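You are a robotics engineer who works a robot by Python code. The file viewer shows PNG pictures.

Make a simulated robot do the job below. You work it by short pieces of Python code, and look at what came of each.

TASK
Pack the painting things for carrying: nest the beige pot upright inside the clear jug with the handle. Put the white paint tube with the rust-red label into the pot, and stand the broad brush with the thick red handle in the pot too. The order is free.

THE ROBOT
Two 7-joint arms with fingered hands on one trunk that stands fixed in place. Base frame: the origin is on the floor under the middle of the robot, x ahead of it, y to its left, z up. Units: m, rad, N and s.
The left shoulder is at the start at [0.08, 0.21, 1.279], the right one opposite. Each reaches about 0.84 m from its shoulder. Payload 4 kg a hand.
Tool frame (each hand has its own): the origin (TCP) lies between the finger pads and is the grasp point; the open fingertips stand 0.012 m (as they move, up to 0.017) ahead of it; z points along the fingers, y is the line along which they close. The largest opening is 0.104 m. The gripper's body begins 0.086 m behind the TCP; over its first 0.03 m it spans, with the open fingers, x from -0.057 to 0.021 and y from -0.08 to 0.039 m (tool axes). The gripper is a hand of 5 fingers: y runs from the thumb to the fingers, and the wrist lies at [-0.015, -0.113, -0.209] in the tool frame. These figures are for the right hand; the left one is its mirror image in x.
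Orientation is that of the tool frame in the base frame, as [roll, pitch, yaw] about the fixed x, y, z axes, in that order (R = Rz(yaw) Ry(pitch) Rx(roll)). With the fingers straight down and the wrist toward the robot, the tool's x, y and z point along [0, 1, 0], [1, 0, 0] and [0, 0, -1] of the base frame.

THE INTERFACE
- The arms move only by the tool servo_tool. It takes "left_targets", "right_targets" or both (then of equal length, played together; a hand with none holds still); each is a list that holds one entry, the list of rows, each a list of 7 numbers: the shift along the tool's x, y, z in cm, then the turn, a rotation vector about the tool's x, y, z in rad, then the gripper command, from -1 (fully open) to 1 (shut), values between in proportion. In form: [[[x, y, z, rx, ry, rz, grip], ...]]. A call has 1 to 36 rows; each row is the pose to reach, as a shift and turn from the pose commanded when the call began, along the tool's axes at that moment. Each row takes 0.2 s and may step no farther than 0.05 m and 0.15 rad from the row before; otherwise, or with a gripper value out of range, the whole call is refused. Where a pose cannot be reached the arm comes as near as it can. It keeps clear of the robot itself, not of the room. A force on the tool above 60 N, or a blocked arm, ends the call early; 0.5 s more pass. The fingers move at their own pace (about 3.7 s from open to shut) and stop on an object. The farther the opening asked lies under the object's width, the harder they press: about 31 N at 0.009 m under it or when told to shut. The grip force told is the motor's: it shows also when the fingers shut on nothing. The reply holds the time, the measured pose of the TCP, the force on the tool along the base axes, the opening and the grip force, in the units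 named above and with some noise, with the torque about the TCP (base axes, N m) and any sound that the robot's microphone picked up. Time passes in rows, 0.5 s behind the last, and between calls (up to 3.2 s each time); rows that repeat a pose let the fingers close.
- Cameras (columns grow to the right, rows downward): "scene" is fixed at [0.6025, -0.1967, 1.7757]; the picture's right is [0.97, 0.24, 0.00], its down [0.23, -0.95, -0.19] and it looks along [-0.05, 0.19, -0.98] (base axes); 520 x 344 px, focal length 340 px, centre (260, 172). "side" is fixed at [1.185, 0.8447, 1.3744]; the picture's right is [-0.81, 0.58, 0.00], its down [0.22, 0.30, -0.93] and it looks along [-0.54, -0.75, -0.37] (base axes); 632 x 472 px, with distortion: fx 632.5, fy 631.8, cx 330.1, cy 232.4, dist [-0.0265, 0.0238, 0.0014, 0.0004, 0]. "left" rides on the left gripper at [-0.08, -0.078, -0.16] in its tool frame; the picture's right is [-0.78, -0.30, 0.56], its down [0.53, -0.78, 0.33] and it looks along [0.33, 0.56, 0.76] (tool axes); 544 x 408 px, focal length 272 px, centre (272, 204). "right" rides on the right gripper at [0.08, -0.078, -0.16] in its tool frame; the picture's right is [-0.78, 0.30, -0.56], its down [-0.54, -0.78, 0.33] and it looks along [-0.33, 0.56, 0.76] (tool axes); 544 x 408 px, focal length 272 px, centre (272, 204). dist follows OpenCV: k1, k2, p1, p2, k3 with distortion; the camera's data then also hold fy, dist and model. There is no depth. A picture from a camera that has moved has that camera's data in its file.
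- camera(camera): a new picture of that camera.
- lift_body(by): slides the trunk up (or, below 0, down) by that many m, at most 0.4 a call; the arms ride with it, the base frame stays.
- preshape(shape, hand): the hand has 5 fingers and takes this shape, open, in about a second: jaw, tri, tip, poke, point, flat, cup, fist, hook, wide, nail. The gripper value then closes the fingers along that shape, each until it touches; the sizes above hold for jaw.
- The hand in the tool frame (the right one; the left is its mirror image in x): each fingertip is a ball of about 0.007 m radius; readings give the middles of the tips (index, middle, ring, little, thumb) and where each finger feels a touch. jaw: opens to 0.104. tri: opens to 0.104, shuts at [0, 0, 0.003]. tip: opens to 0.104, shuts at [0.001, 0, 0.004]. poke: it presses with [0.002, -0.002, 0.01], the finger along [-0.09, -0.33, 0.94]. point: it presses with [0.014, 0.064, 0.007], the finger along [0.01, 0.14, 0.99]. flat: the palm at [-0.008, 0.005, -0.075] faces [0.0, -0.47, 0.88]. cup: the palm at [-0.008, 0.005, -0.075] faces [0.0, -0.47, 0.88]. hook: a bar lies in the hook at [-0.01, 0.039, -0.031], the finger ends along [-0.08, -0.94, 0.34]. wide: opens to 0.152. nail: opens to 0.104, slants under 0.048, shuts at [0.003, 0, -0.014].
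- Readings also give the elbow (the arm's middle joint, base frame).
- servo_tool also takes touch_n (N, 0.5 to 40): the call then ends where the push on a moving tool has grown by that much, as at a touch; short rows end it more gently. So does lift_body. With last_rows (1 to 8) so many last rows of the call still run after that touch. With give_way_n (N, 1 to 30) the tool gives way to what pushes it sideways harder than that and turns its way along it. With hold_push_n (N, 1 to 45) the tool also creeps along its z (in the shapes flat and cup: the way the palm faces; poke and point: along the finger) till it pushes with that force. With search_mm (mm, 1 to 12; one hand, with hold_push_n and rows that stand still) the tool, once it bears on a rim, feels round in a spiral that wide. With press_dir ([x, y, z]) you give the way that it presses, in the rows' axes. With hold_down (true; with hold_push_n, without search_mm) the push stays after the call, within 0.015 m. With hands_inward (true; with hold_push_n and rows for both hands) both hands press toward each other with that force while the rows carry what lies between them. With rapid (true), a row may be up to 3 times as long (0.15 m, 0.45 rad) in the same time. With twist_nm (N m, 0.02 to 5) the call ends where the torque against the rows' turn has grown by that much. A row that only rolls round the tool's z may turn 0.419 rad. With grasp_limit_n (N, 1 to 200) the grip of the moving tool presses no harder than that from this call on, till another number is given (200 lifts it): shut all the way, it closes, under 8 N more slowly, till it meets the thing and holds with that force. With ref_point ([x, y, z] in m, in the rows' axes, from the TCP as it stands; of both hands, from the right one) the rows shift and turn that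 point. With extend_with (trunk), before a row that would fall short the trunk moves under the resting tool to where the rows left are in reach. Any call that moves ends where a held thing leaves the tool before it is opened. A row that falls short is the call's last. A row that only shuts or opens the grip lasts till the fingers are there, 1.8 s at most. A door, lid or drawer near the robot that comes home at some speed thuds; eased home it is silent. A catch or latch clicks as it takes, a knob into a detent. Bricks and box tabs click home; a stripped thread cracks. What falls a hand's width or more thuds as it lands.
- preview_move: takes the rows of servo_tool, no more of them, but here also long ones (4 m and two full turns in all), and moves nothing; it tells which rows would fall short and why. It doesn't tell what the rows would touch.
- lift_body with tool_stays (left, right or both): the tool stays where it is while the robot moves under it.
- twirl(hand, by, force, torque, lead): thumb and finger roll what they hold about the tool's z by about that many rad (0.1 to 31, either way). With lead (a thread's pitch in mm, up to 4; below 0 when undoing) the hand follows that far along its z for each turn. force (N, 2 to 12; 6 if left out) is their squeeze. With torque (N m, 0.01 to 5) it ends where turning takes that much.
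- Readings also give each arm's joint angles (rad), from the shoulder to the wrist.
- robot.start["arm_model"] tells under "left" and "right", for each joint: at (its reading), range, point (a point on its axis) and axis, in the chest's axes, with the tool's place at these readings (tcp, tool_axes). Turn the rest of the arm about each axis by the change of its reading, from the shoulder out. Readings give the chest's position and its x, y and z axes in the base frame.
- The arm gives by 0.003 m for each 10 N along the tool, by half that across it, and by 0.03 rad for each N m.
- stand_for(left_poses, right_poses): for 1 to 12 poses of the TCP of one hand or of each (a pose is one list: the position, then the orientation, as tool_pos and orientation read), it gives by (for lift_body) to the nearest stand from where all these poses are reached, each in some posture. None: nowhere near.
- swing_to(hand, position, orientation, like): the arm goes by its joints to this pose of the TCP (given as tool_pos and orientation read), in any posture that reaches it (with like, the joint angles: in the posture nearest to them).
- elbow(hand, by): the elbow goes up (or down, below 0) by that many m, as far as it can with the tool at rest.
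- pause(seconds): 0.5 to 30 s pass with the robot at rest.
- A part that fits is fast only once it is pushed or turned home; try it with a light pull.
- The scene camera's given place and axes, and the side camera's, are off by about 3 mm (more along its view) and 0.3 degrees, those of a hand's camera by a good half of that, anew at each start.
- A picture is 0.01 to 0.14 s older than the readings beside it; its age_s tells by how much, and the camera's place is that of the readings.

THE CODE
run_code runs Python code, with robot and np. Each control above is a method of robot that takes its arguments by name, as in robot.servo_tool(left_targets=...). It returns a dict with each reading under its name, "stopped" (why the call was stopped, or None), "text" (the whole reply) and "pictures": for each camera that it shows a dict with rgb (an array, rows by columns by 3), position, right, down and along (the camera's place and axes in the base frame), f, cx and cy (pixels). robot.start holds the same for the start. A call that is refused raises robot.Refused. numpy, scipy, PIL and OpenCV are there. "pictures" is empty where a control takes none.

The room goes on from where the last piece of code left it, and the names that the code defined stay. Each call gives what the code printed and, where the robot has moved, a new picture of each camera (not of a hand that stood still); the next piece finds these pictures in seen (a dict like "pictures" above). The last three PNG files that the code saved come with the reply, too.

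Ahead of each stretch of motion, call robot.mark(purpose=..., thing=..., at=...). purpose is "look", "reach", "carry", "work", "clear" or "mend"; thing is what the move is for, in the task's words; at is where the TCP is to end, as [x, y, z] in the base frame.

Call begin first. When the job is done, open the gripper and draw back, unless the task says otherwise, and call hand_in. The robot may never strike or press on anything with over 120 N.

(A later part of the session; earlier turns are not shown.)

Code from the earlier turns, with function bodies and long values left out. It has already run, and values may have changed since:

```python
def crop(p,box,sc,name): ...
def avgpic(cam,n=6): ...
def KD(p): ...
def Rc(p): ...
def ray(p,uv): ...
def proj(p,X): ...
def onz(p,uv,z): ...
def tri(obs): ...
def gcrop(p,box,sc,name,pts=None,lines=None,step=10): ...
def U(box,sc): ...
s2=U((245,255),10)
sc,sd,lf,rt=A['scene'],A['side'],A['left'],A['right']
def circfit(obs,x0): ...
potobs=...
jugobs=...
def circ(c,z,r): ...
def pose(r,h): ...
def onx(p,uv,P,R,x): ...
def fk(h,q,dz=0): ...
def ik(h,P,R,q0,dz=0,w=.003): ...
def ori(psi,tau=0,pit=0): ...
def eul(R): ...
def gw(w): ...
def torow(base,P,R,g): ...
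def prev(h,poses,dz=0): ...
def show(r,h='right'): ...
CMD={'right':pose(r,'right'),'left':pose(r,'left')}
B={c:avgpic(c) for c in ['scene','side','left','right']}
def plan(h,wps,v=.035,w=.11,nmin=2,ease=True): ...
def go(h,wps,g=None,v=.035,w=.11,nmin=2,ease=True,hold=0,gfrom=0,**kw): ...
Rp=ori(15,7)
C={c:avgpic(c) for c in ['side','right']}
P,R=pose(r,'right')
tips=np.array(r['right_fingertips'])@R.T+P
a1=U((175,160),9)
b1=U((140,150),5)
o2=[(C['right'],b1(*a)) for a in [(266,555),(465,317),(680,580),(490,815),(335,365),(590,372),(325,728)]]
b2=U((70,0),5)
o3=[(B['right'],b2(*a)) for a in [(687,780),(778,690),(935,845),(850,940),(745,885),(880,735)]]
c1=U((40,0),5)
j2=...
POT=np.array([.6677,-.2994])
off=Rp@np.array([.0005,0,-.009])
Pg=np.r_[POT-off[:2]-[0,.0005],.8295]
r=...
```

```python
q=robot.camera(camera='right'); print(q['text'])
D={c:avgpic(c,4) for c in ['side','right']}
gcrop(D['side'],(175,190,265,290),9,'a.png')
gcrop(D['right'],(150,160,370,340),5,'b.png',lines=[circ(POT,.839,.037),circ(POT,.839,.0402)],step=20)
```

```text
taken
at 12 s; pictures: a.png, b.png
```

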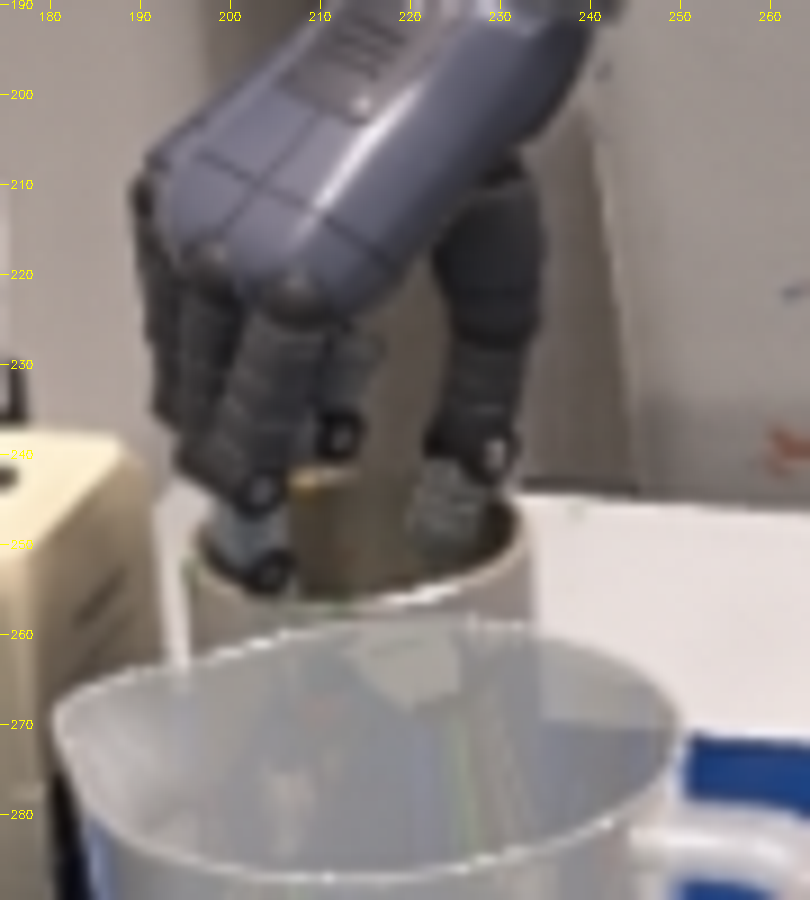

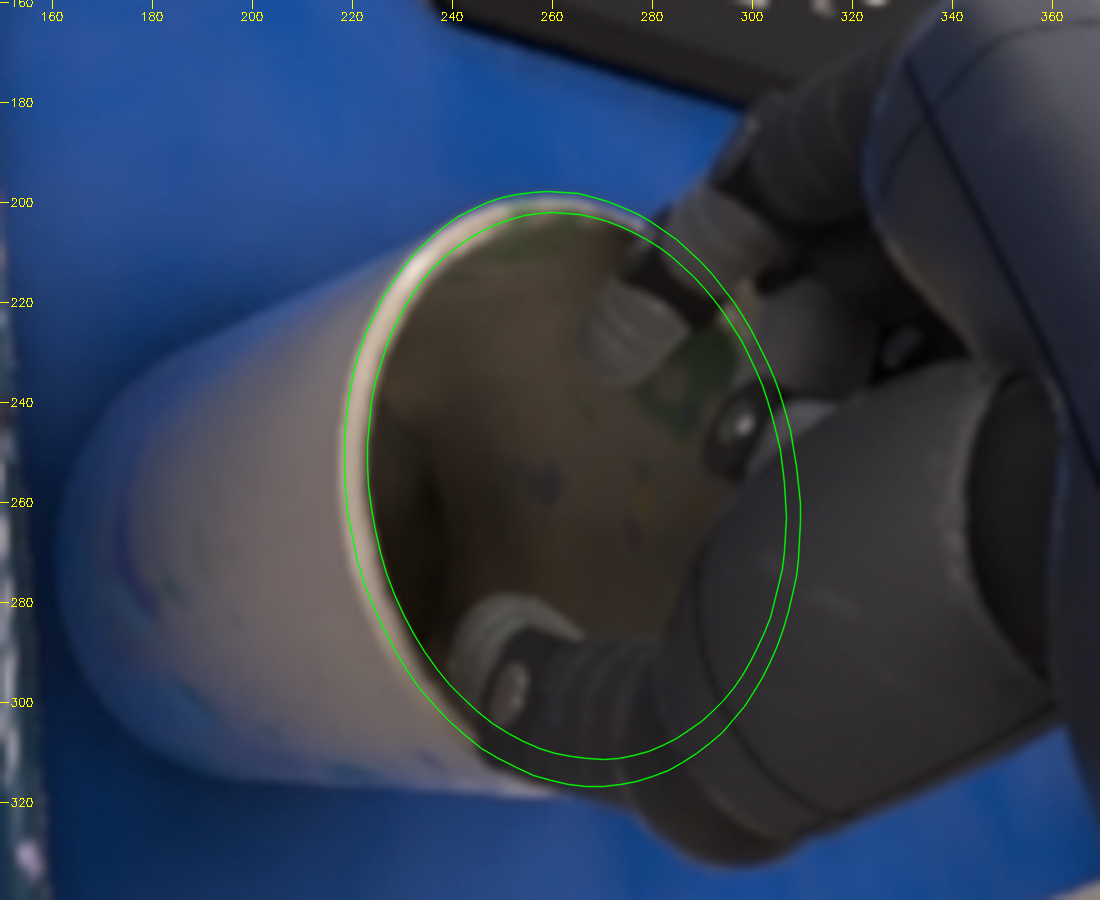

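```python
robot.mark(purpose='carry',thing='beige pot',at=[*Pg[:2].tolist(),.848])
r=go('right',[(np.r_[Pg[:2],.848],Rp)],g=gw(.043),v=.005,ease=False)
```

```text
t 13.0 stop None
  tool_pos [0.6667, -0.3011, 0.8477]
  orientation [-3.141, 0.122, 1.837]
  wrist_force [0.7, -0.4, -2.7]
  ft_torque [0.03, 0.0, 0.01]
  width 0.0434
  gripper_force 0.1
  fingertips [[-0.0001, 0.0278, 0.0032], [-0.0089, -0.0038, -0.0464], [-0.0252, -0.0073, -0.0544], [-0.0369, -0.008, -0.0622], [0.001, -0.0292, 0.0027]]
  joint angles [0.609, 1.096, -0.761, 1.134, 0.709, -1.314, -0.168]
  right_touch: [[-0.0023, 0.0357, 0.0048], -, -, -, [0.0042, -0.0379, 0.0058]]
  right_elbow: [0.2864, -0.3679, 0.9293]
  right joints allow a turn about the tool's z of: [2.094, -1.047]
  chest position: [0.0034, -0.001, 1.0783]
  rows 4 err mm [-1.4  0.3 -0.3]
at 13 s; pictures: scene, right, side
```

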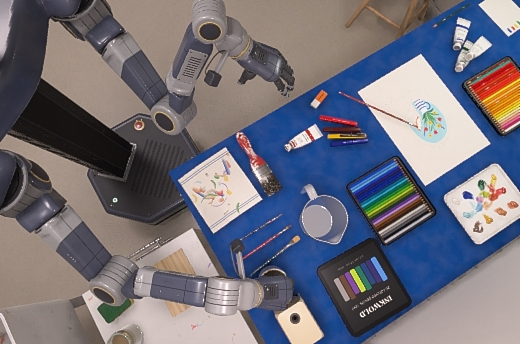

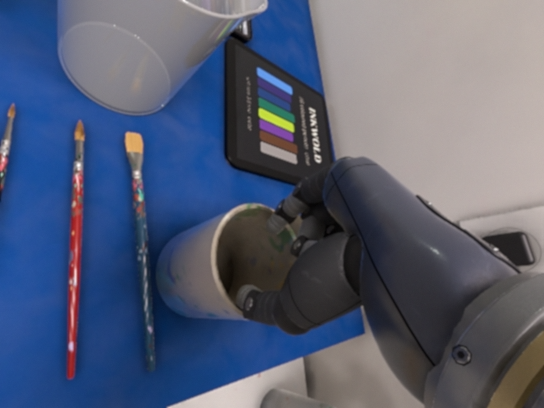

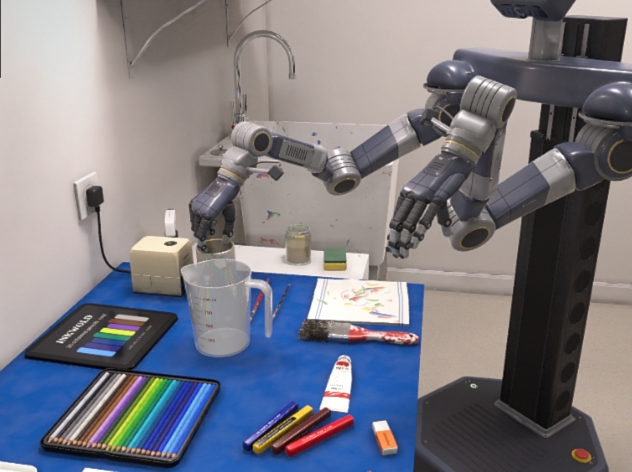

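```python
E={c:avgpic(c,4) for c in ['side','right']}
gcrop(E['side'],(175,190,265,290),9,'a.png',lines=[circ(POT,.839,.0386)])
gcrop(E['right'],(150,160,370,340),5,'b.png',lines=[circ(POT,.839,.0386),circ(POT,.849,.0386)],step=20)
```

```text
at 13 s; pictures: a.png, b.png
```

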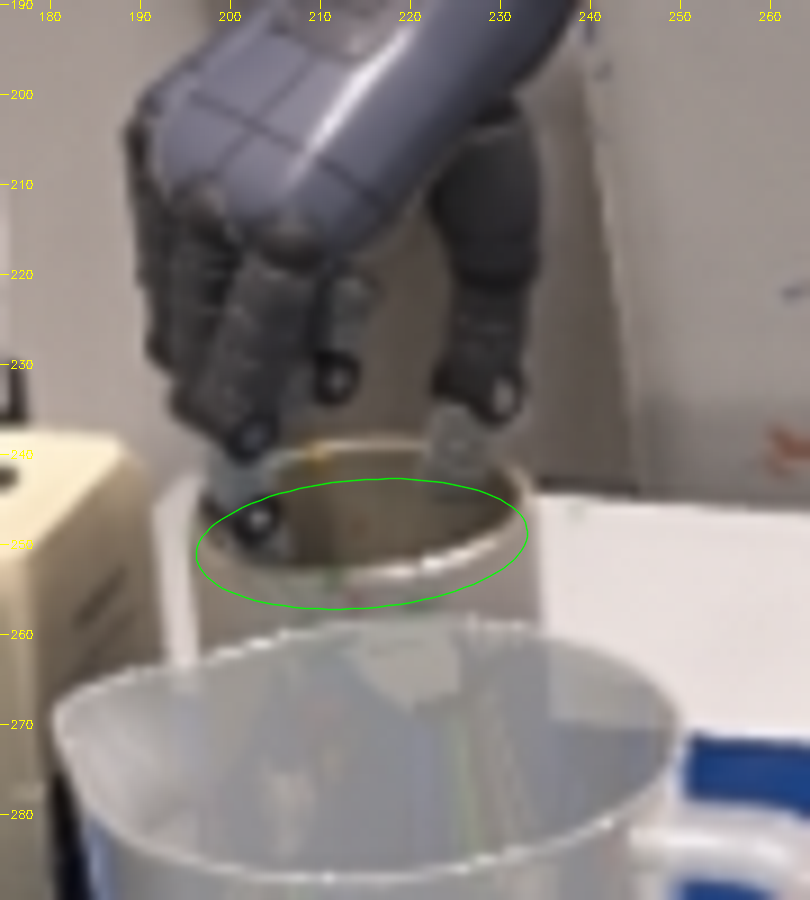

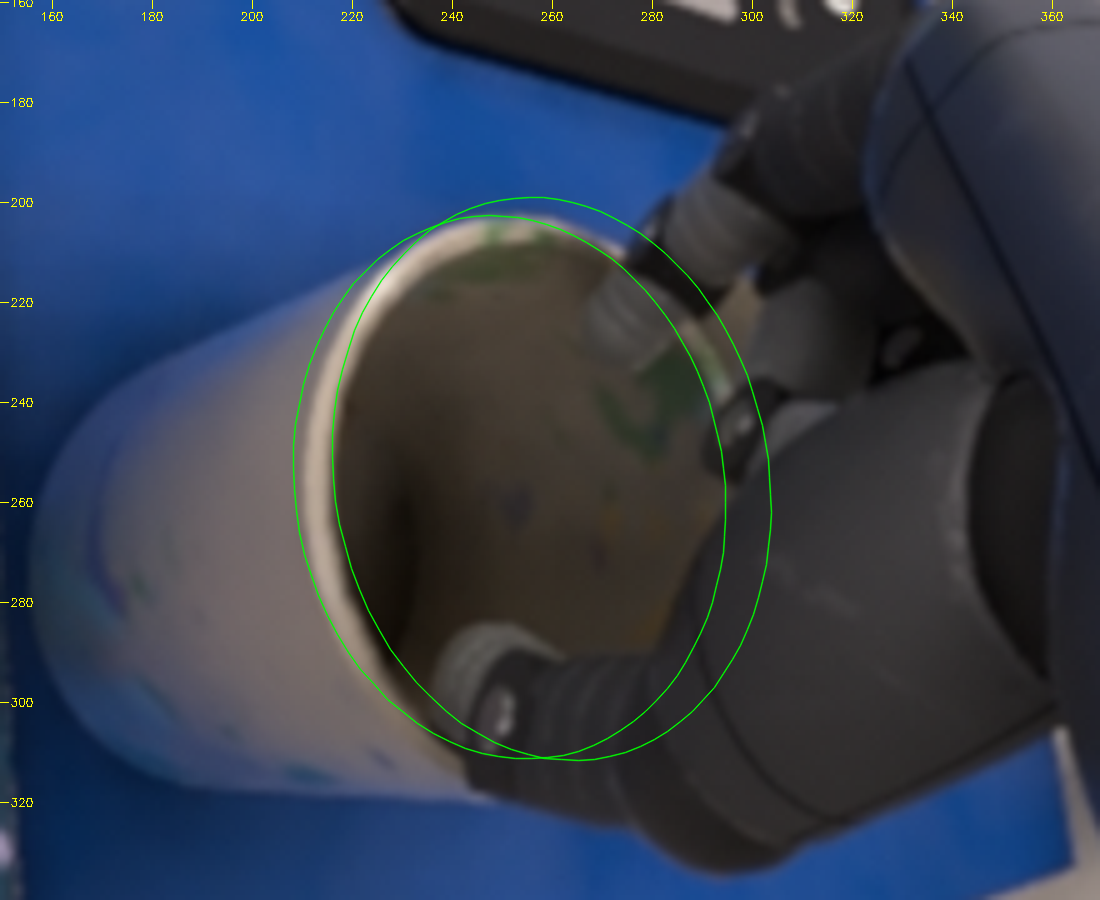

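```python
a2=U((175,190),9); b3=U((150,160),5)
oD=[(D['right'],b3(*a)) for a in [(355,465),(415,270),(530,205),(450,725),(385,620),(620,218)]]+[(D['side'],a2(*a)) for a in [(193,545),(330,604),(425,592),(527,515),(330,474)]]
oE=[(E['right'],b3(*a)) for a in [(315,470),(380,290),(530,226),(410,720),(345,620),(722,385)]]+[(E['side'],a2(*a)) for a in [(196,510),(330,577),(425,564),(530,490),(370,444)]]
print(circfit(oD,[.667,-.3,.84,.039]));print(circfit(oE,[.667,-.3,.845,.039]))
print(E['right']['position'],seen['right']['position'],r['pictures']['right']['position'] if 'right' in r['pictures'] else r['pictures'].keys())
```

```text
(array([ 0.6666, -0.3005,  0.8399,  0.0395]), array([-0.4,  0.6,  0.1,  0.3, -0.3, -0.4,  0.1, -0. , -0.3, -0.3,  0.1]))
(array([ 0.6649, -0.301 ,  0.8459,  0.0383]), array([ 0.2,  0.2, -0.2, -0.1, -0.3, -0.5,  1. ,  0.1, -0.3,  0.1,  0.5]))
[ 0.5672 -0.2269  0.9971] [ 0.5672 -0.2269  0.9971] dict_keys([])
at 13 s; pictures: none, as the robot has not moved
```

```python
for a,z in [((330,605),.848),((560,470),.848),((290,540),.775),((530,385),.775)]:
    X=onz(sc,s2(*a),z); print(X.round(3),round((X[:2]-POT)@np.array([.707,-.707]),3))
robot.mark(purpose='mend',thing='beige pot',at=[*Pg[:2].tolist(),.858])
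r=go('right',[(np.r_[Pg[:2],.8385],Rp)],v=.004,ease=False)
r=go('right',[(np.r_[Pg[:2],.8395],Rp)],g=gw(.036),nmin=2,ease=False)
r=go('right',[(np.r_[Pg[:2],.86],Rp)],v=.011,ease=False)
```

```text
[ 0.691 -0.371  0.848] 0.068
[ 0.742 -0.325  0.848] 0.071
[ 0.684 -0.371  0.775] 0.062
[ 0.74  -0.315  0.775] 0.062
t 14.1 stop None
  tool_pos [0.6675, -0.3008, 0.8415]
  orientation [3.139, 0.121, 1.836]
  wrist_force [-1.5, -1.0, 2.4]
  ft_torque [0.03, -0.08, 0.0]
  width 0.0431
  gripper_force 0.0
  fingertips [[-0.0001, 0.0278, 0.0032], [-0.0089, -0.0038, -0.0464], [-0.0252, -0.0073, -0.0544], [-0.0369, -0.008, -0.0622], [-0.0003, -0.0299, 0.0025]]
  joint angles [0.609, 1.08, -0.764, 1.134, 0.702, -1.299, -0.173]
  right_touch: [[0.0004, 0.0346, 0.005], -, -, -, [0.0031, -0.0374, 0.005]]
  right_elbow: [0.2833, -0.3676, 0.9261]
  right joints allow a turn about the tool's z of: [2.094, -1.047]
  chest position: [0.0027, -0.0007, 1.0784]
  rows 3 err mm [-0.6  0.6  3. ]
t 14.9 stop stopped in row 2 (right hand): the held thing left the tool; the commanded pose is now the measured one
  tool_pos [0.6672, -0.3016, 0.8404]
  orientation [3.141, 0.121, 1.836]
  wrist_force [-0.3, 0.3, -0.2]
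  ft_torque [0.0, -0.01, 0.01]
  width 0.0269
  gripper_force 0.1
  fingertips [[0.0004, 0.0232, 0.0035], [-0.0095, -0.004, -0.0474], [-0.0248, -0.0074, -0.0553], [-0.0359, -0.0086, -0.0621], [-0.0001, -0.023, 0.0036]]
  joint angles [0.609, 1.08, -0.764, 1.131, 0.702, -1.299, -0.173]
  right_elbow: [0.2809, -0.3702, 0.9237]
  right joints allow a turn about the tool's z of: [2.094, -1.047]
  chest position: [0.003, -0.0008, 1.0783]
  stopped in row 2 (right hand): the held thing left the tool; the commanded pose is now the measured one
  rows 2 err mm [-0.9 -0.2  0.9]
t 15.8 stop None
  tool_pos [0.6681, -0.2997, 0.8609]
  orientation [3.141, 0.121, 1.836]
  wrist_force [0.3, 0.6, -0.3]
  ft_torque [0.03, 0.01, 0.0]
  width 0.0337
  gripper_force 0.1
  fingertips [[-0.0004, 0.0246, 0.0039], [-0.0095, -0.004, -0.0474], [-0.0255, -0.0065, -0.0545], [-0.0359, -0.0086, -0.0621], [0.0001, -0.0264, 0.0033]]
  joint angles [0.599, 1.121, -0.749, 1.131, 0.714, -1.335, -0.166]
  right_elbow: [0.2898, -0.3709, 0.9365]
  right joints allow a turn about the tool's z of: [2.094, -1.047]
  chest position: [0.0031, -0.0008, 1.0783]
  rows 2 err mm [-0.   1.7  0.9]
at 16 s; pictures: scene, right, side
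```

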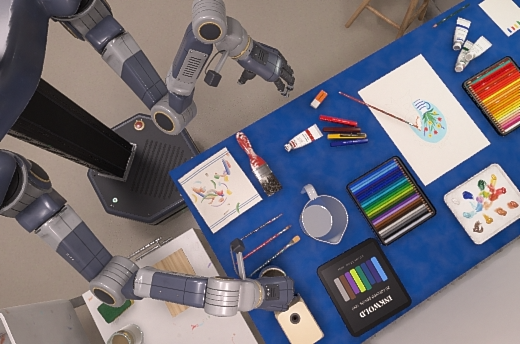

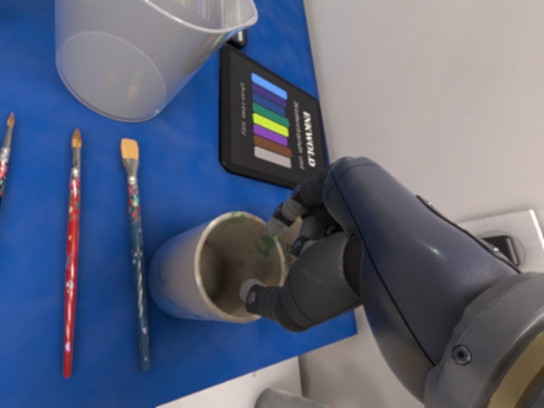

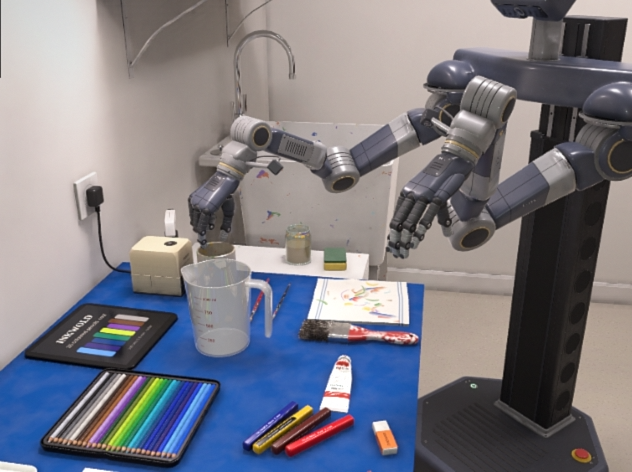

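```python
from scipy.ndimage import map_coordinates, gaussian_filter
from scipy.optimize import minimize
G={c:avgpic(c,4) for c in ['side','right']}
def rimscore(p,c,z,rad,dr=.003):
    im=p.setdefault('gray',np.asarray(p['rgb'],float)[...,:2].mean(2))
    def smp(r_):
        uv=proj(p,circ(c,z,r_)); return map_coordinates(im,[uv[:,1],uv[:,0]],order=1,mode='nearest')
    a=smp(rad); return np.clip(np.minimum(a-smp(rad-dr),a-smp(rad+dr)),-5,40).mean()
def rimfit(p,c0,z,rad,span=.008):
    g=np.arange(-span,span+1e-6,.0005)
    s=np.array([[rimscore(p,c0+[a,b],z,rad) for b in g] for a in g]); s=gaussian_filter(s,1); i,j=np.unravel_index(s.argmax(),s.shape); return (c0+[g[i],g[j]]).round(4),s.max().round(1)
for n,Q in(('B',B),('C',C),('D',D),('G',G)): print(n,rimfit(Q['right'],POT,.8387,.0388))
gcrop(G['right'],(140,150,380,340),5,'b.png',lines=[circ(POT,.8387,.037),circ(POT,.8387,.0405)],step=20)
gcrop(G['side'],(175,190,265,290),9,'a.png',lines=[circ(POT,.839,.0386)])
```

```text
B (array([ 0.6672, -0.2999]), np.float64(36.8))
C (array([ 0.6672, -0.2994]), np.float64(29.9))
D (array([ 0.6667, -0.2999]), np.float64(13.7))
G (array([ 0.6637, -0.2984]), np.float64(25.5))
at 16 s; pictures: b.png, a.png
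```

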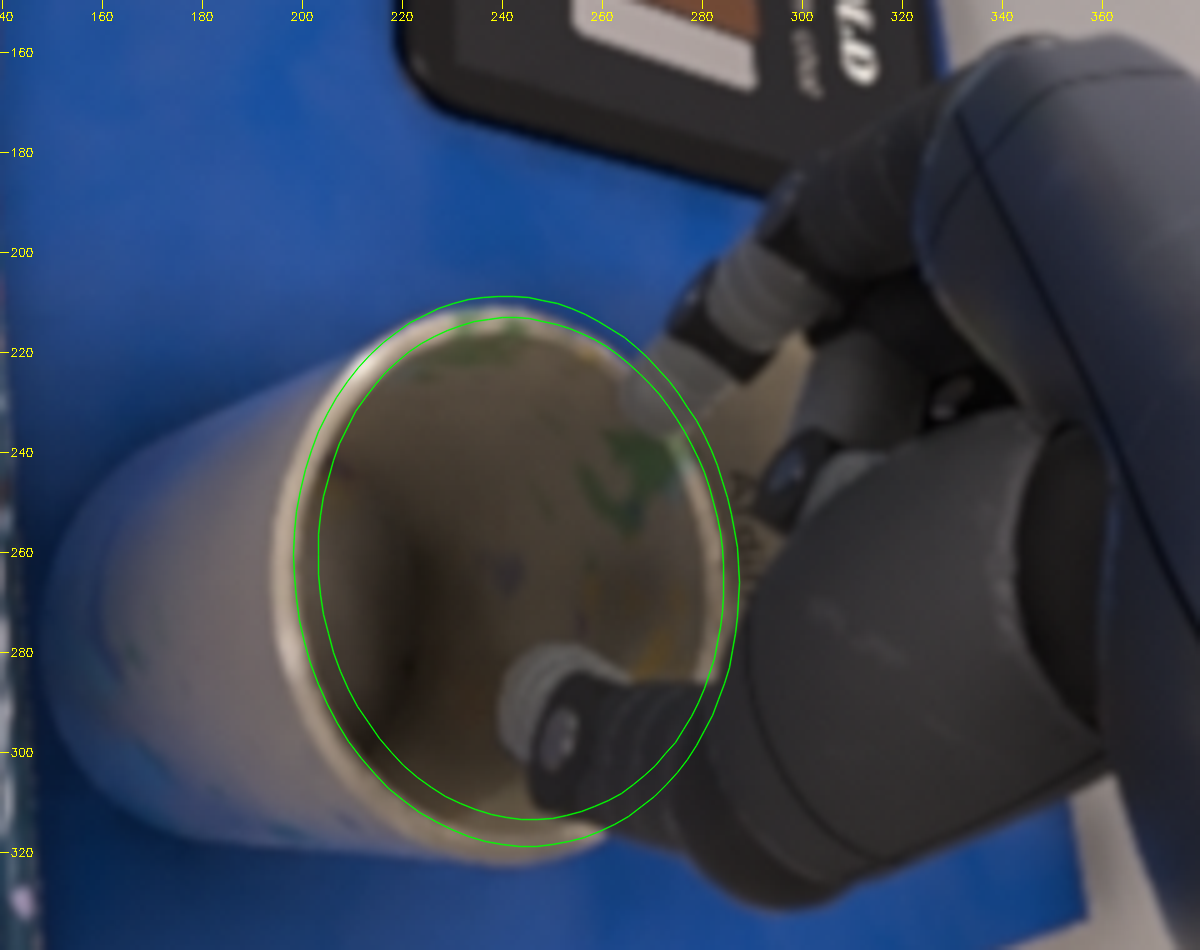

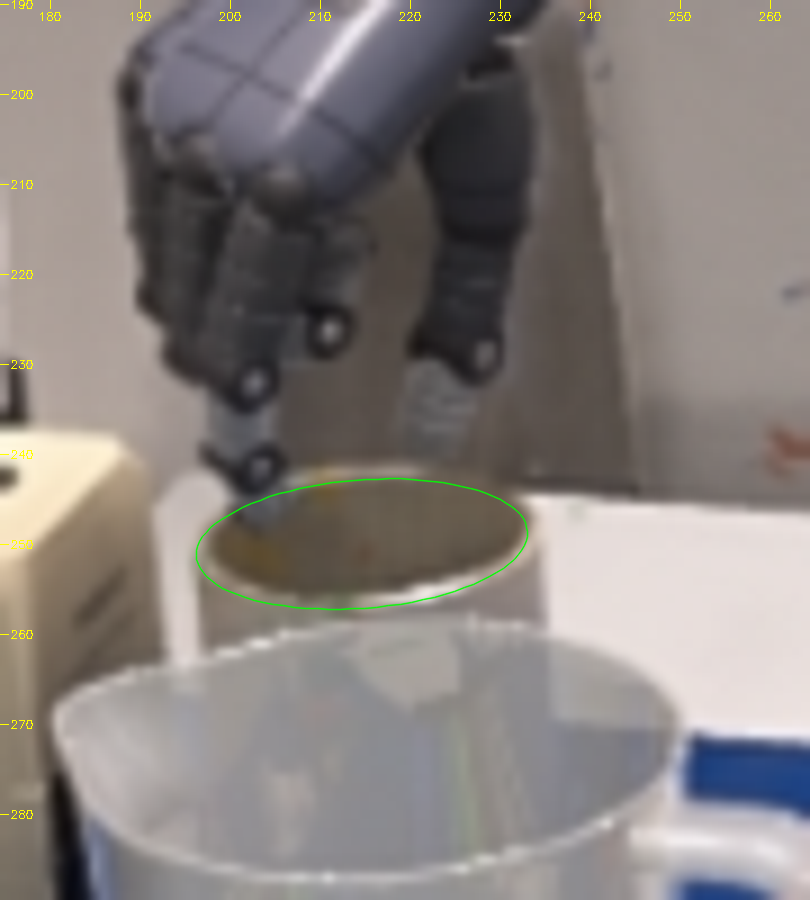

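```python
POT=np.array([.6638,-.2985]); Rp=ori(20,7); xh=np.array([-np.sin(np.radians(20)),np.cos(np.radians(20))])
tipoff=Rp@np.array([0,-.0005,.0035]); Pg=np.r_[POT-.0105*xh,.8387-.0085]-tipoff
robot.mark(purpose='reach',thing='beige pot',at=Pg.tolist())
r=go('right',[(np.r_[Pg[:2],.856],Rp)],g=gw(.096),nmin=9,ease=False)
r=go('right',[(Pg-[0,0,.001],Rp)],v=.008,ease=False,touch_n=3)
```

```text
t 17.9 stop None
  tool_pos [0.6679, -0.3062, 0.8565]
  orientation [-3.137, 0.12, 1.92]
  wrist_force [0.4, 0.0, 1.2]
  ft_torque [0.01, -0.02, -0.04]
  width 0.092
  gripper_force 0.0
  fingertips [[-0.0002, 0.0557, 0.0032], [-0.0095, -0.004, -0.0474], [-0.0255, -0.0065, -0.0545], [-0.0359, -0.0086, -0.0621], [-0.0002, -0.0567, 0.0021]]
  joint angles [0.613, 1.121, -0.735, 1.096, 0.775, -1.325, -0.29]
  right_elbow: [0.29, -0.3742, 0.9382]
  right joints allow a turn about the tool's z of: [2.094, -0.873]
  chest position: [0.0031, -0.0009, 1.0783]
  rows 9 err mm [0.2 1.6 0.5]
t 19.3 stop None
  tool_pos [0.6687, -0.3071, 0.8344]
  orientation [-3.137, 0.12, 1.92]
  wrist_force [-0.5, -0.3, 0.8]
  ft_torque [-0.01, 0.01, -0.02]
  width 0.092
  gripper_force 0.1
  fingertips [[-0.0002, 0.0557, 0.0032], [-0.0095, -0.004, -0.0474], [-0.0255, -0.0065, -0.0545], [-0.0359, -0.0086, -0.0621], [-0.0002, -0.0567, 0.0021]]
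  joint angles [0.616, 1.075, -0.744, 1.093, 0.756, -1.283, -0.304]
  right_elbow: [0.2815, -0.3693, 0.9211]
  right joints allow a turn about the tool's z of: [2.094, -0.873]
  chest position: [0.0031, -0.0009, 1.0783]
  rows 3 err mm [1.  0.7 1.7]
at 19 s; pictures: scene, right, side
```

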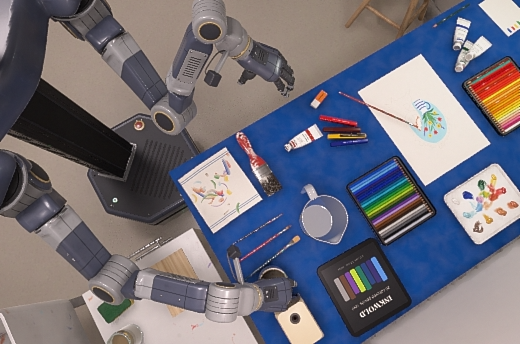

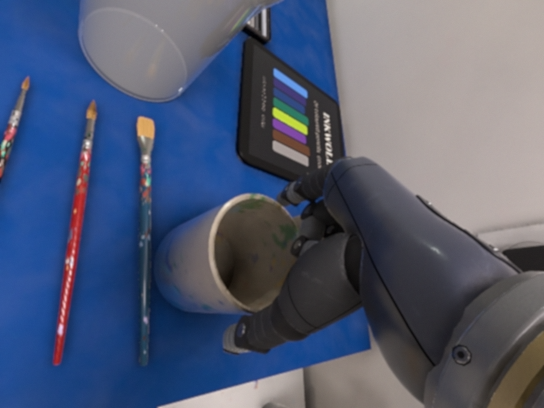

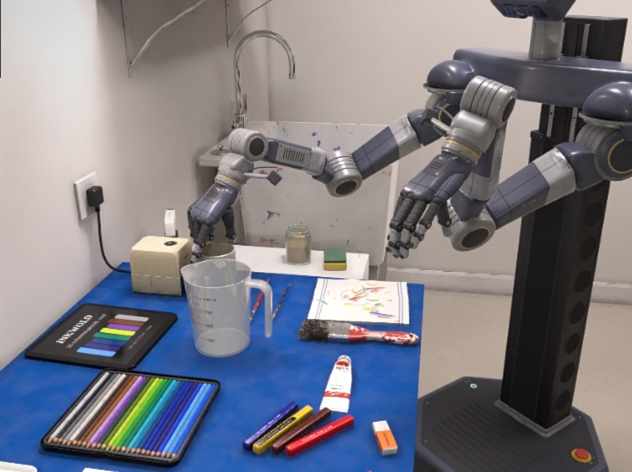

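```python
print(rimfit(seen['right'],POT,.8387,.0388))
r=go('right',[CMD['right']],g=1,nmin=1,ease=False,grasp_limit_n=18)
print(rimfit(avgpic('right',3),POT,.8387,.0388))
```

```text
(array([ 0.6648, -0.3   ]), np.float64(17.7))
t 21.0 stop None
  tool_pos [0.6686, -0.3075, 0.8345]
  orientation [-3.137, 0.12, 1.92]
  wrist_force [-0.2, -1.1, -0.1]
  ft_torque [0.0, 0.01, 0.0]
  width 0.0702
  gripper_force 18.3
  fingertips [[0.0005, 0.0435, 0.0033], [-0.0093, -0.0034, -0.0529], [-0.0252, -0.0065, -0.062], [-0.0362, -0.0077, -0.0662], [0.0, -0.0426, 0.0034]]
  joint angles [0.618, 1.075, -0.744, 1.093, 0.756, -1.283, -0.304]
  right_mean force: [-0.28, -0.63, -0.01]
  right_touch: [[0.0006, 0.0401, 0.0039], -, -, -, [0.0009, -0.0378, 0.0033]]
  right_elbow: [0.2815, -0.3693, 0.9211]
  right joints allow a turn about the tool's z of: [2.094, -0.873]
  chest position: [0.003, -0.001, 1.0783]
  rows 1 err mm [0.9 0.3 1.8]
(array([ 0.6658, -0.2995]), np.float64(18.8))
at 21 s; pictures: scene, right, side
```

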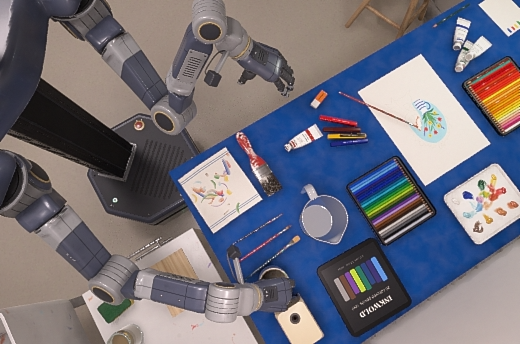

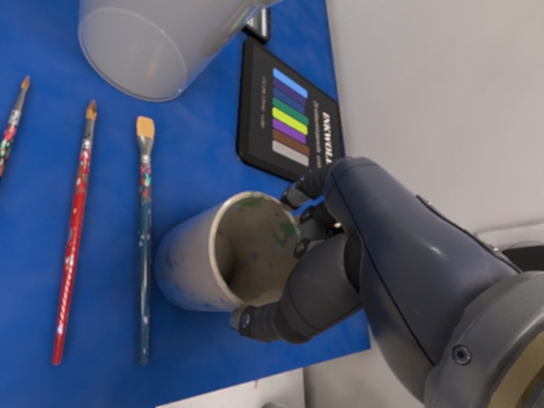

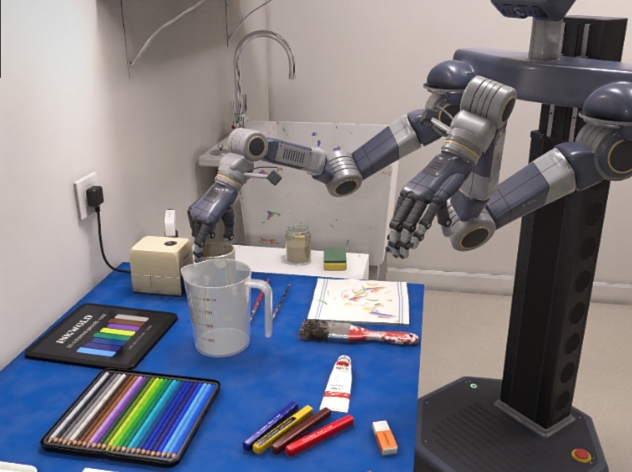

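```python
P1=CMD['right'][0]+[-.002,.005,.028]
robot.mark(purpose='carry',thing='beige pot',at=P1.tolist())
r=go('right',[(P1,Rp)],v=.01,ease=False)
H={c:avgpic(c,3) for c in ['side','right']}
P,R=pose(r,'right')
gcrop(H['right'],(140,160,380,350),5,'b.png',lines=[circ(np.array([.6655,-.2995])+P[:2]-[.6686,-.3073],P[2]+.0042,.0388)],step=20)
gcrop(H['side'],(175,180,265,280),9,'a.png',lines=[circ(np.array([.6655,-.2995])+P[:2]-[.6686,-.3073],P[2]+.0042,.0388)])
```

```text
t 22.0 stop None
  tool_pos [0.6663, -0.3023, 0.8605]
  orientation [-3.137, 0.118, 1.92]
  wrist_force [0.8, -0.4, -2.0]
  ft_torque [0.0, 0.01, 0.0]
  width 0.0714
  gripper_force 18.1
  fingertips [[0.0005, 0.0435, 0.0033], [-0.0092, -0.0024, -0.0586], [-0.025, -0.0036, -0.0649], [-0.0371, -0.0048, -0.0701], [-0.0008, -0.0433, 0.0029]]
  joint angles [0.607, 1.121, -0.726, 1.115, 0.764, -1.342, -0.278]
  right_touch: [[0.0009, 0.0395, 0.0038], -, -, -, [-0.0006, -0.0384, 0.0026]]
  right_elbow: [0.2879, -0.3724, 0.9332]
  right joints allow a turn about the tool's z of: [2.094, -1.047]
  chest position: [0.0034, -0.001, 1.0783]
  rows 3 err mm [ 0.6  0.5 -0.2]
at 22 s; pictures: scene, right, side, b.png, a.png
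```

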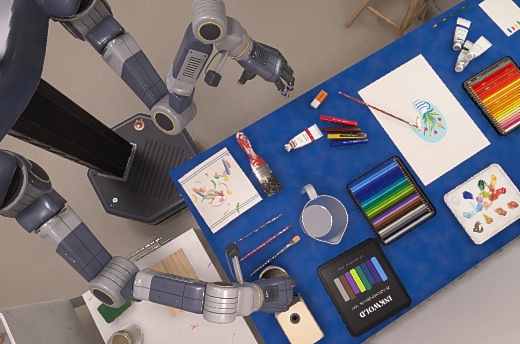

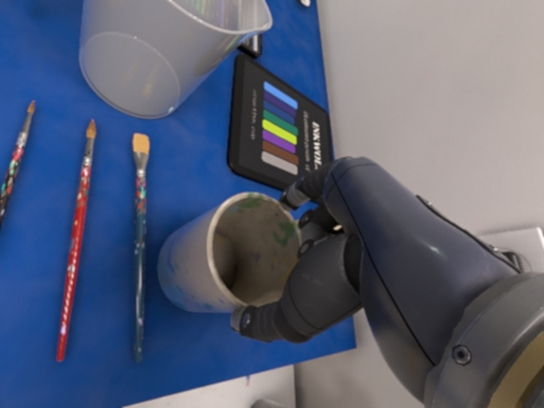

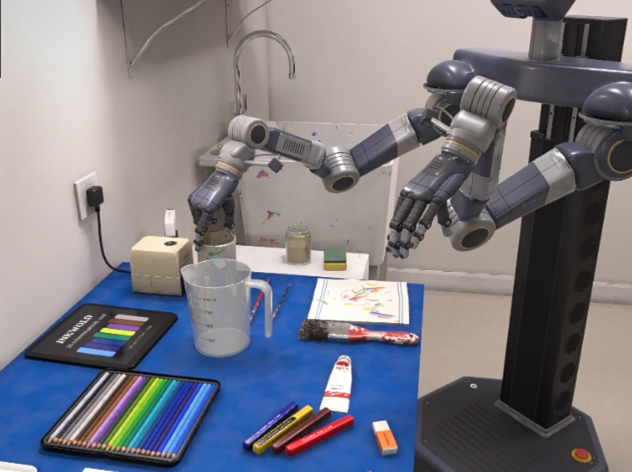

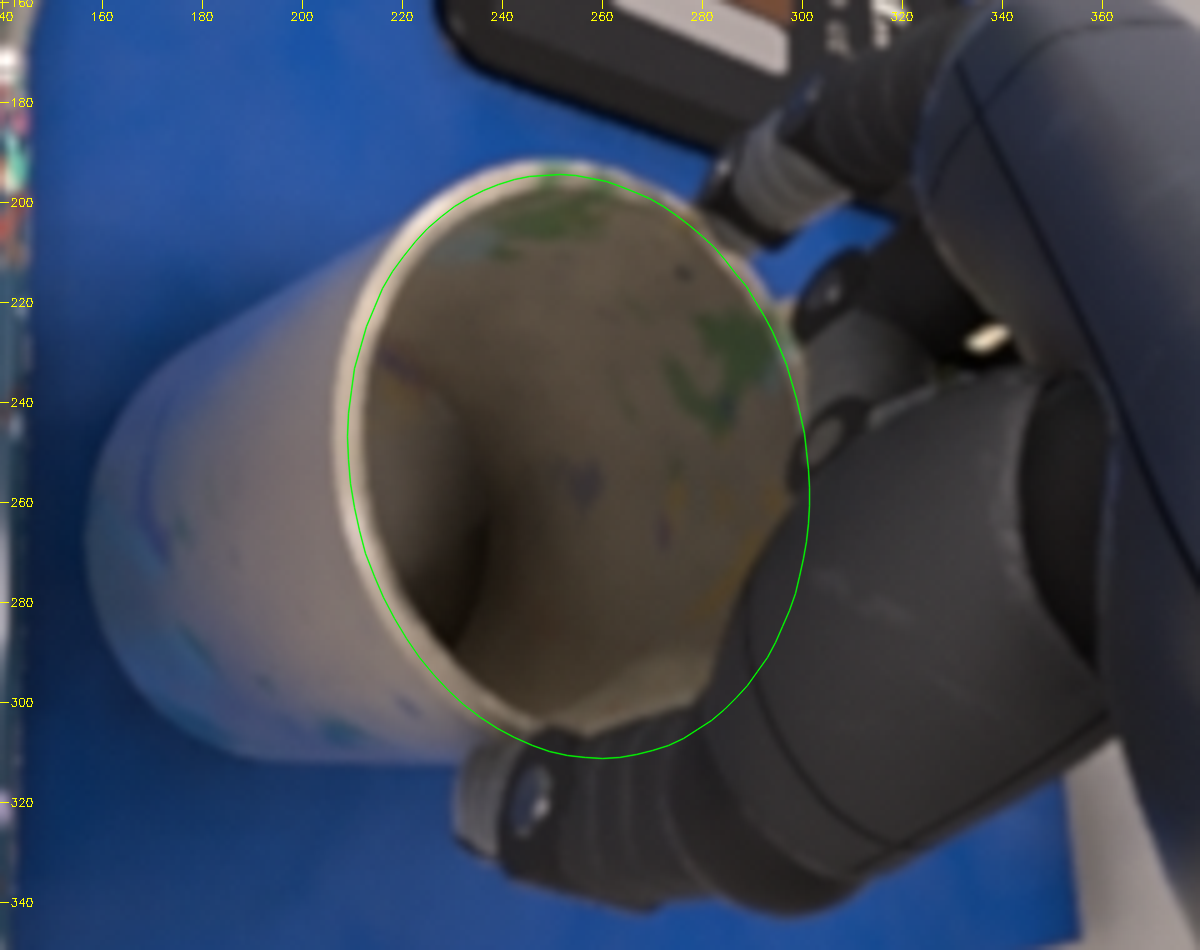

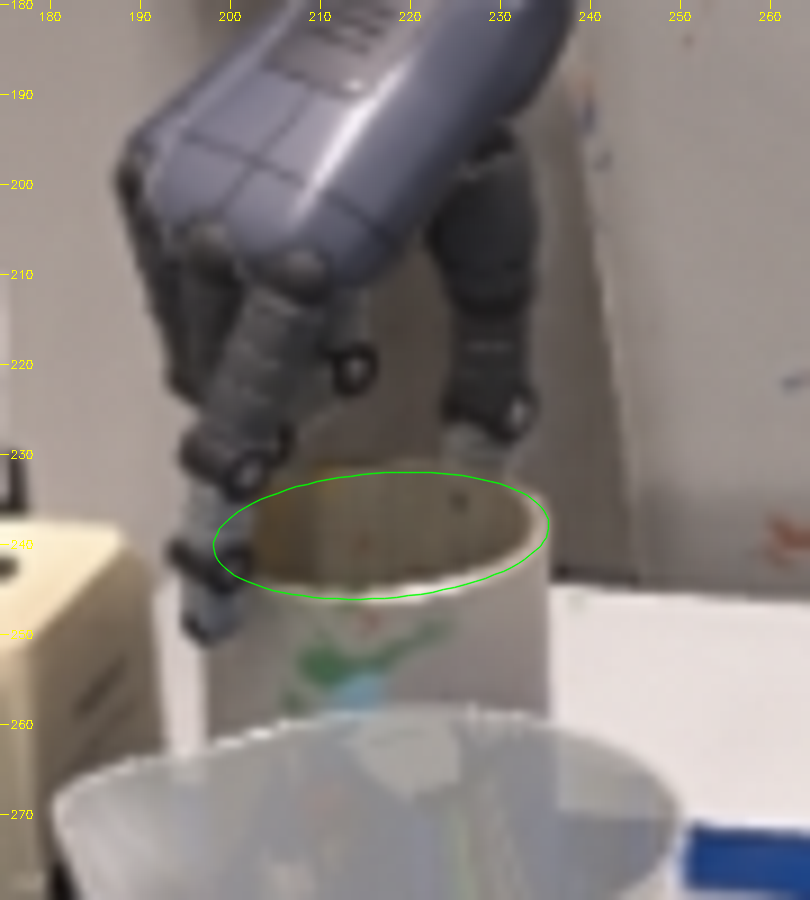

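```python
JUG=np.array([.7527,-.1036]); Pj=JUG-.0045*xh-[.0005,.0005]
robot.mark(purpose='carry',thing='beige pot',at=[*Pj.tolist(),.993])
r=go('right',[([.68,-.27,.96],Rp),([.715,-.195,1.006],Rp),([.748,-.122,1.005],Rp),(np.r_[Pj,.993],Rp)],v=.026)
H={c:avgpic(c,3) for c in ['side','right','scene']}
P,R=pose(r,'right'); pc=P[:2]+[-.0028,.008]
L=[circ(pc,P[2]+.0042,.0388),circ(pc,P[2]-.0945,.0405),circ(JUG,.8855,.0588)]
gcrop(H['right'],(110,160,380,360),4,'b.png',lines=L,step=20)
gcrop(H['side'],(160,160,290,310),7,'a.png',lines=L)
gcrop(H['scene'],(280,170,380,270),8,'c.png',lines=L)
```

```text
t 25.7 stop None
  tool_pos [0.7554, -0.1069, 0.9924]
  orientation [-3.14, 0.121, 1.919]
  wrist_force [0.2, 0.6, -3.2]
  ft_torque [-0.01, 0.0, 0.02]
  width 0.0711
  gripper_force 18.1
  fingertips [[0.0005, 0.0435, 0.0033], [-0.0087, -0.0021, -0.0575], [-0.0248, -0.0048, -0.066], [-0.0372, -0.0051, -0.0707], [0.0001, -0.0432, 0.0026]]
  joint angles [0.009, 1.634, -0.723, 0.421, 0.723, -1.286, -0.106]
  right_touch: [[0.0011, 0.0404, 0.004], -, -, -, [0.002, -0.0381, 0.0033]]
  right_elbow: [0.3797, -0.2262, 1.0826]
  right joints allow a turn about the tool's z of: [0.873, -0.175]
  chest position: [0.0043, -0.0009, 1.079]
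  rows 14 err mm [ 1.7  1.4 -0.6]
at 26 s; pictures: scene, right, side, b.png, a.png, c.png
```

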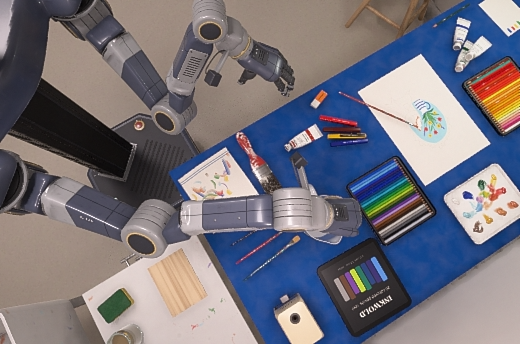

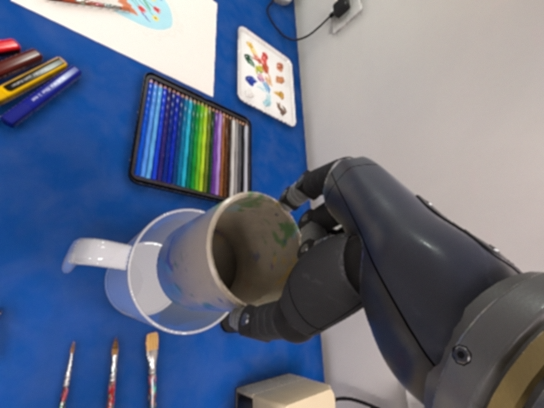

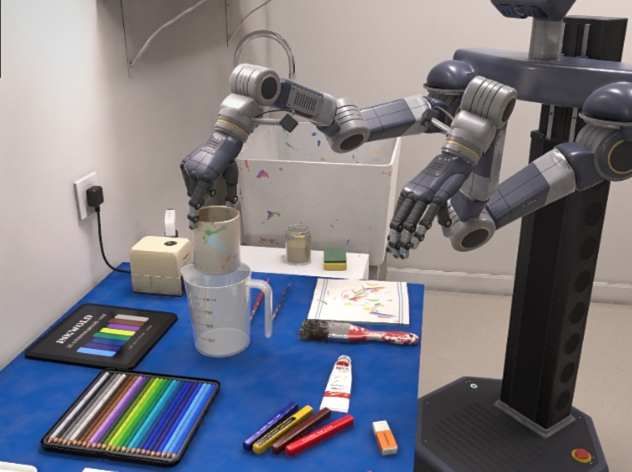

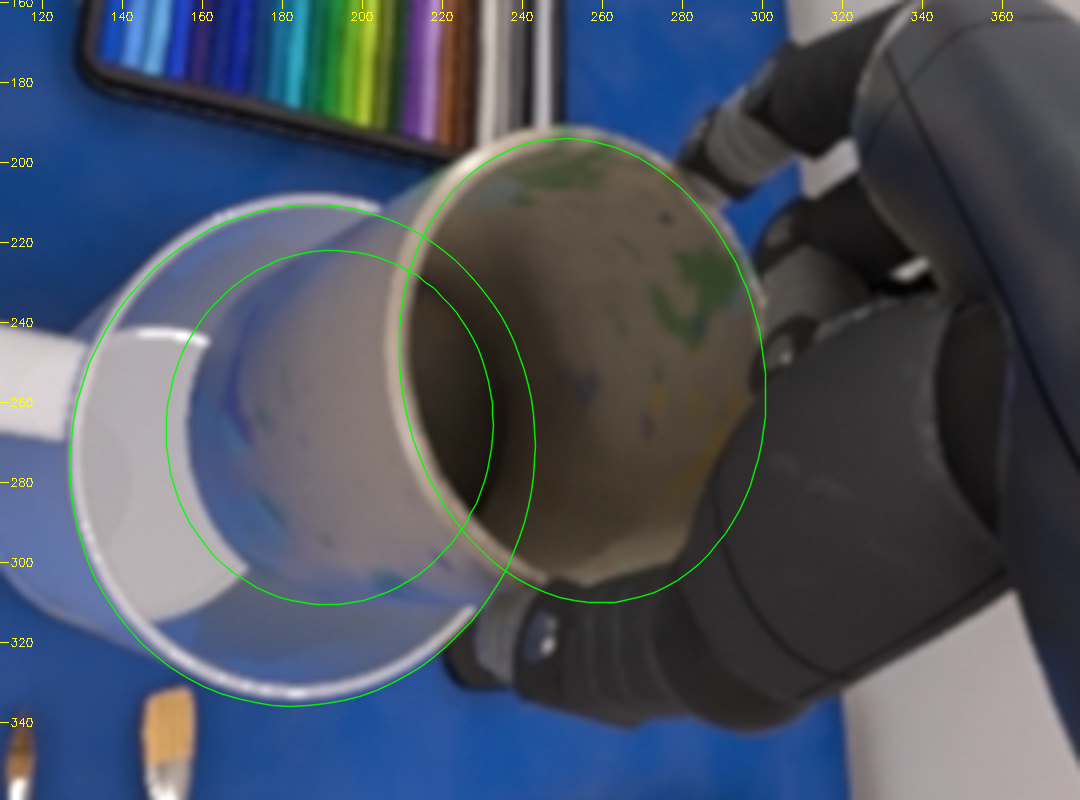

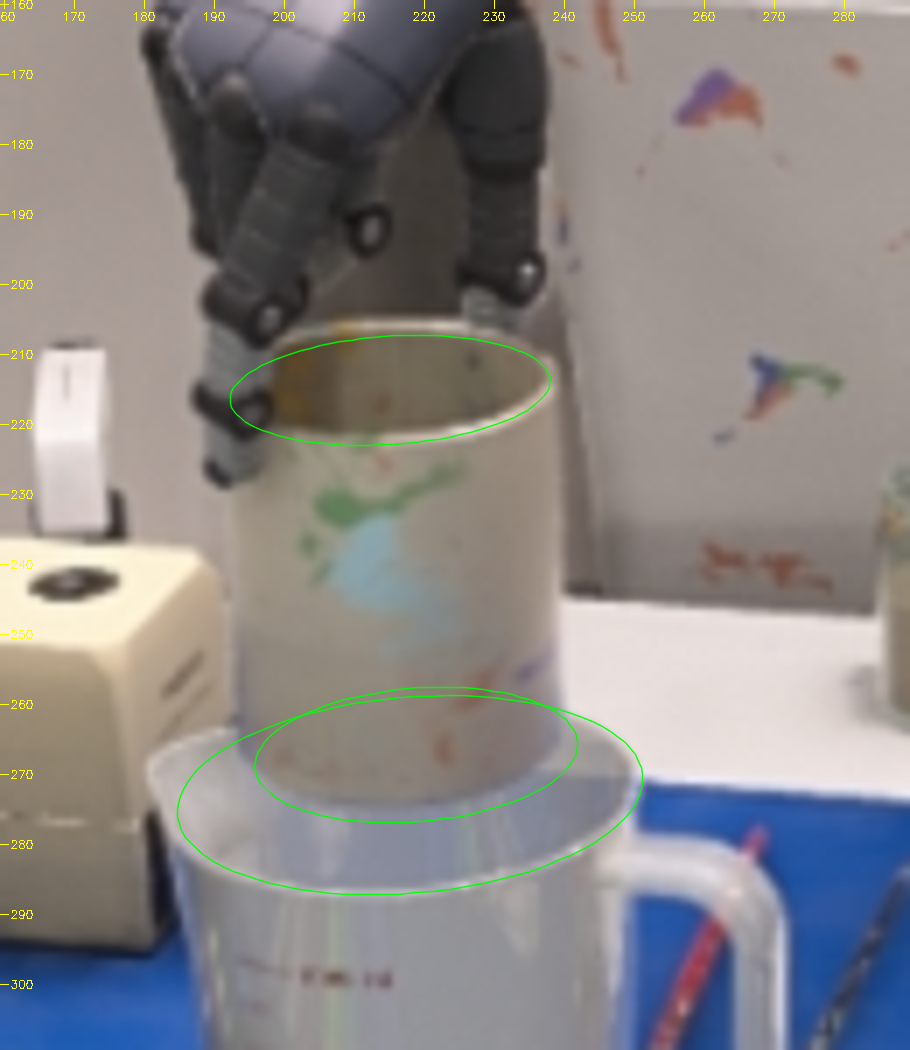

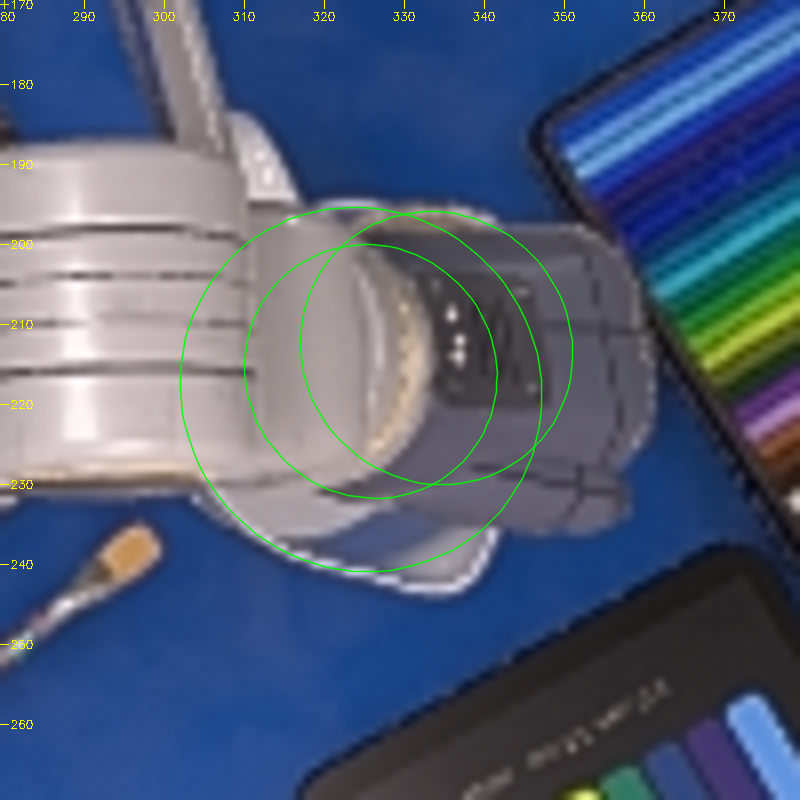

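```python
print([ (rad,rimfit(H['right'],JUG,.8855,rad)) for rad in(.057,.058,.059)],rimfit(H['right'],pc,P[2]+.0042,.0388),pc)
Pj=np.array([.7545,-.1078])
robot.mark(purpose='carry',thing='beige pot',at=[*Pj.tolist(),.837])
r=go('right',[(np.r_[Pj,.903],Rp)],v=.022)
r=go('right',[(np.r_[Pj,.832],Rp)],v=.005,ease=False,touch_n=2.5)
```

```text
[(0.057, (array([ 0.7537, -0.1021]), np.float64(16.3))), (0.058, (array([ 0.7542, -0.1026]), np.float64(19.3))), (0.059, (array([ 0.7552, -0.1031]), np.float64(14.4)))] (array([ 0.7531, -0.0979]), np.float64(15.9)) [ 0.7526 -0.0989]
t 27.5 stop None
  tool_pos [0.7534, -0.1067, 0.9026]
  orientation [-3.14, 0.121, 1.919]
  wrist_force [-0.9, -0.6, -3.0]
  ft_torque [-0.01, -0.02, 0.01]
  width 0.0705
  gripper_force 18.2
  fingertips [[0.0005, 0.0435, 0.0033], [-0.0087, -0.0021, -0.0575], [-0.0248, -0.0048, -0.066], [-0.0372, -0.0051, -0.0707], [-0.0006, -0.0428, 0.0031]]
  joint angles [0.066, 1.431, -0.78, 0.565, 0.707, -1.182, -0.045]
  right_touch: [[0.0011, 0.0396, 0.0047], -, -, -, [0.0005, -0.0381, 0.0023]]
  right_elbow: [0.375, -0.2451, 1.0212]
  right joints allow a turn about the tool's z of: [1.047, -0.349]
  chest position: [0.0043, -0.001, 1.0792]
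  rows 7 err mm [-1.1  1.1 -0.4]
t 30.5 stop stopped in row 13 (right hand): the force on the tool changed by as much as was asked; the commanded pose now lies on the row's line, as far along as the tool got
  tool_pos [0.7537, -0.1069, 0.8553]
  orientation [-3.138, 0.121, 1.917]
  wrist_force [-0.3, 0.7, -2.7]
  ft_torque [-0.02, 0.04, 0.01]
  width 0.0702
  gripper_force 17.7
  fingertips [[0.0005, 0.0435, 0.0033], [-0.0087, -0.0021, -0.0575], [-0.0248, -0.0048, -0.066], [-0.0372, -0.0051, -0.0707], [0.0002, -0.0425, 0.0029]]
  joint angles [0.063, 1.342, -0.784, 0.564, 0.674, -1.098, -0.042]
  right_touch: [[0.0005, 0.0404, 0.0039], -, -, -, [0.0017, -0.0381, 0.0031]]
  right_elbow: [0.3709, -0.243, 0.9992]
  right joints allow a turn about the tool's z of: [1.047, -0.349]
  chest position: [0.0045, -0.001, 1.0791]
  stopped in row 13 (right hand): the force on the tool changed by as much as was asked; the commanded pose now lies on the row's line, as far along as the tool got
  rows 15 err mm [-0.8  0.9 23.3]
at 31 s; pictures: scene, right, side
```

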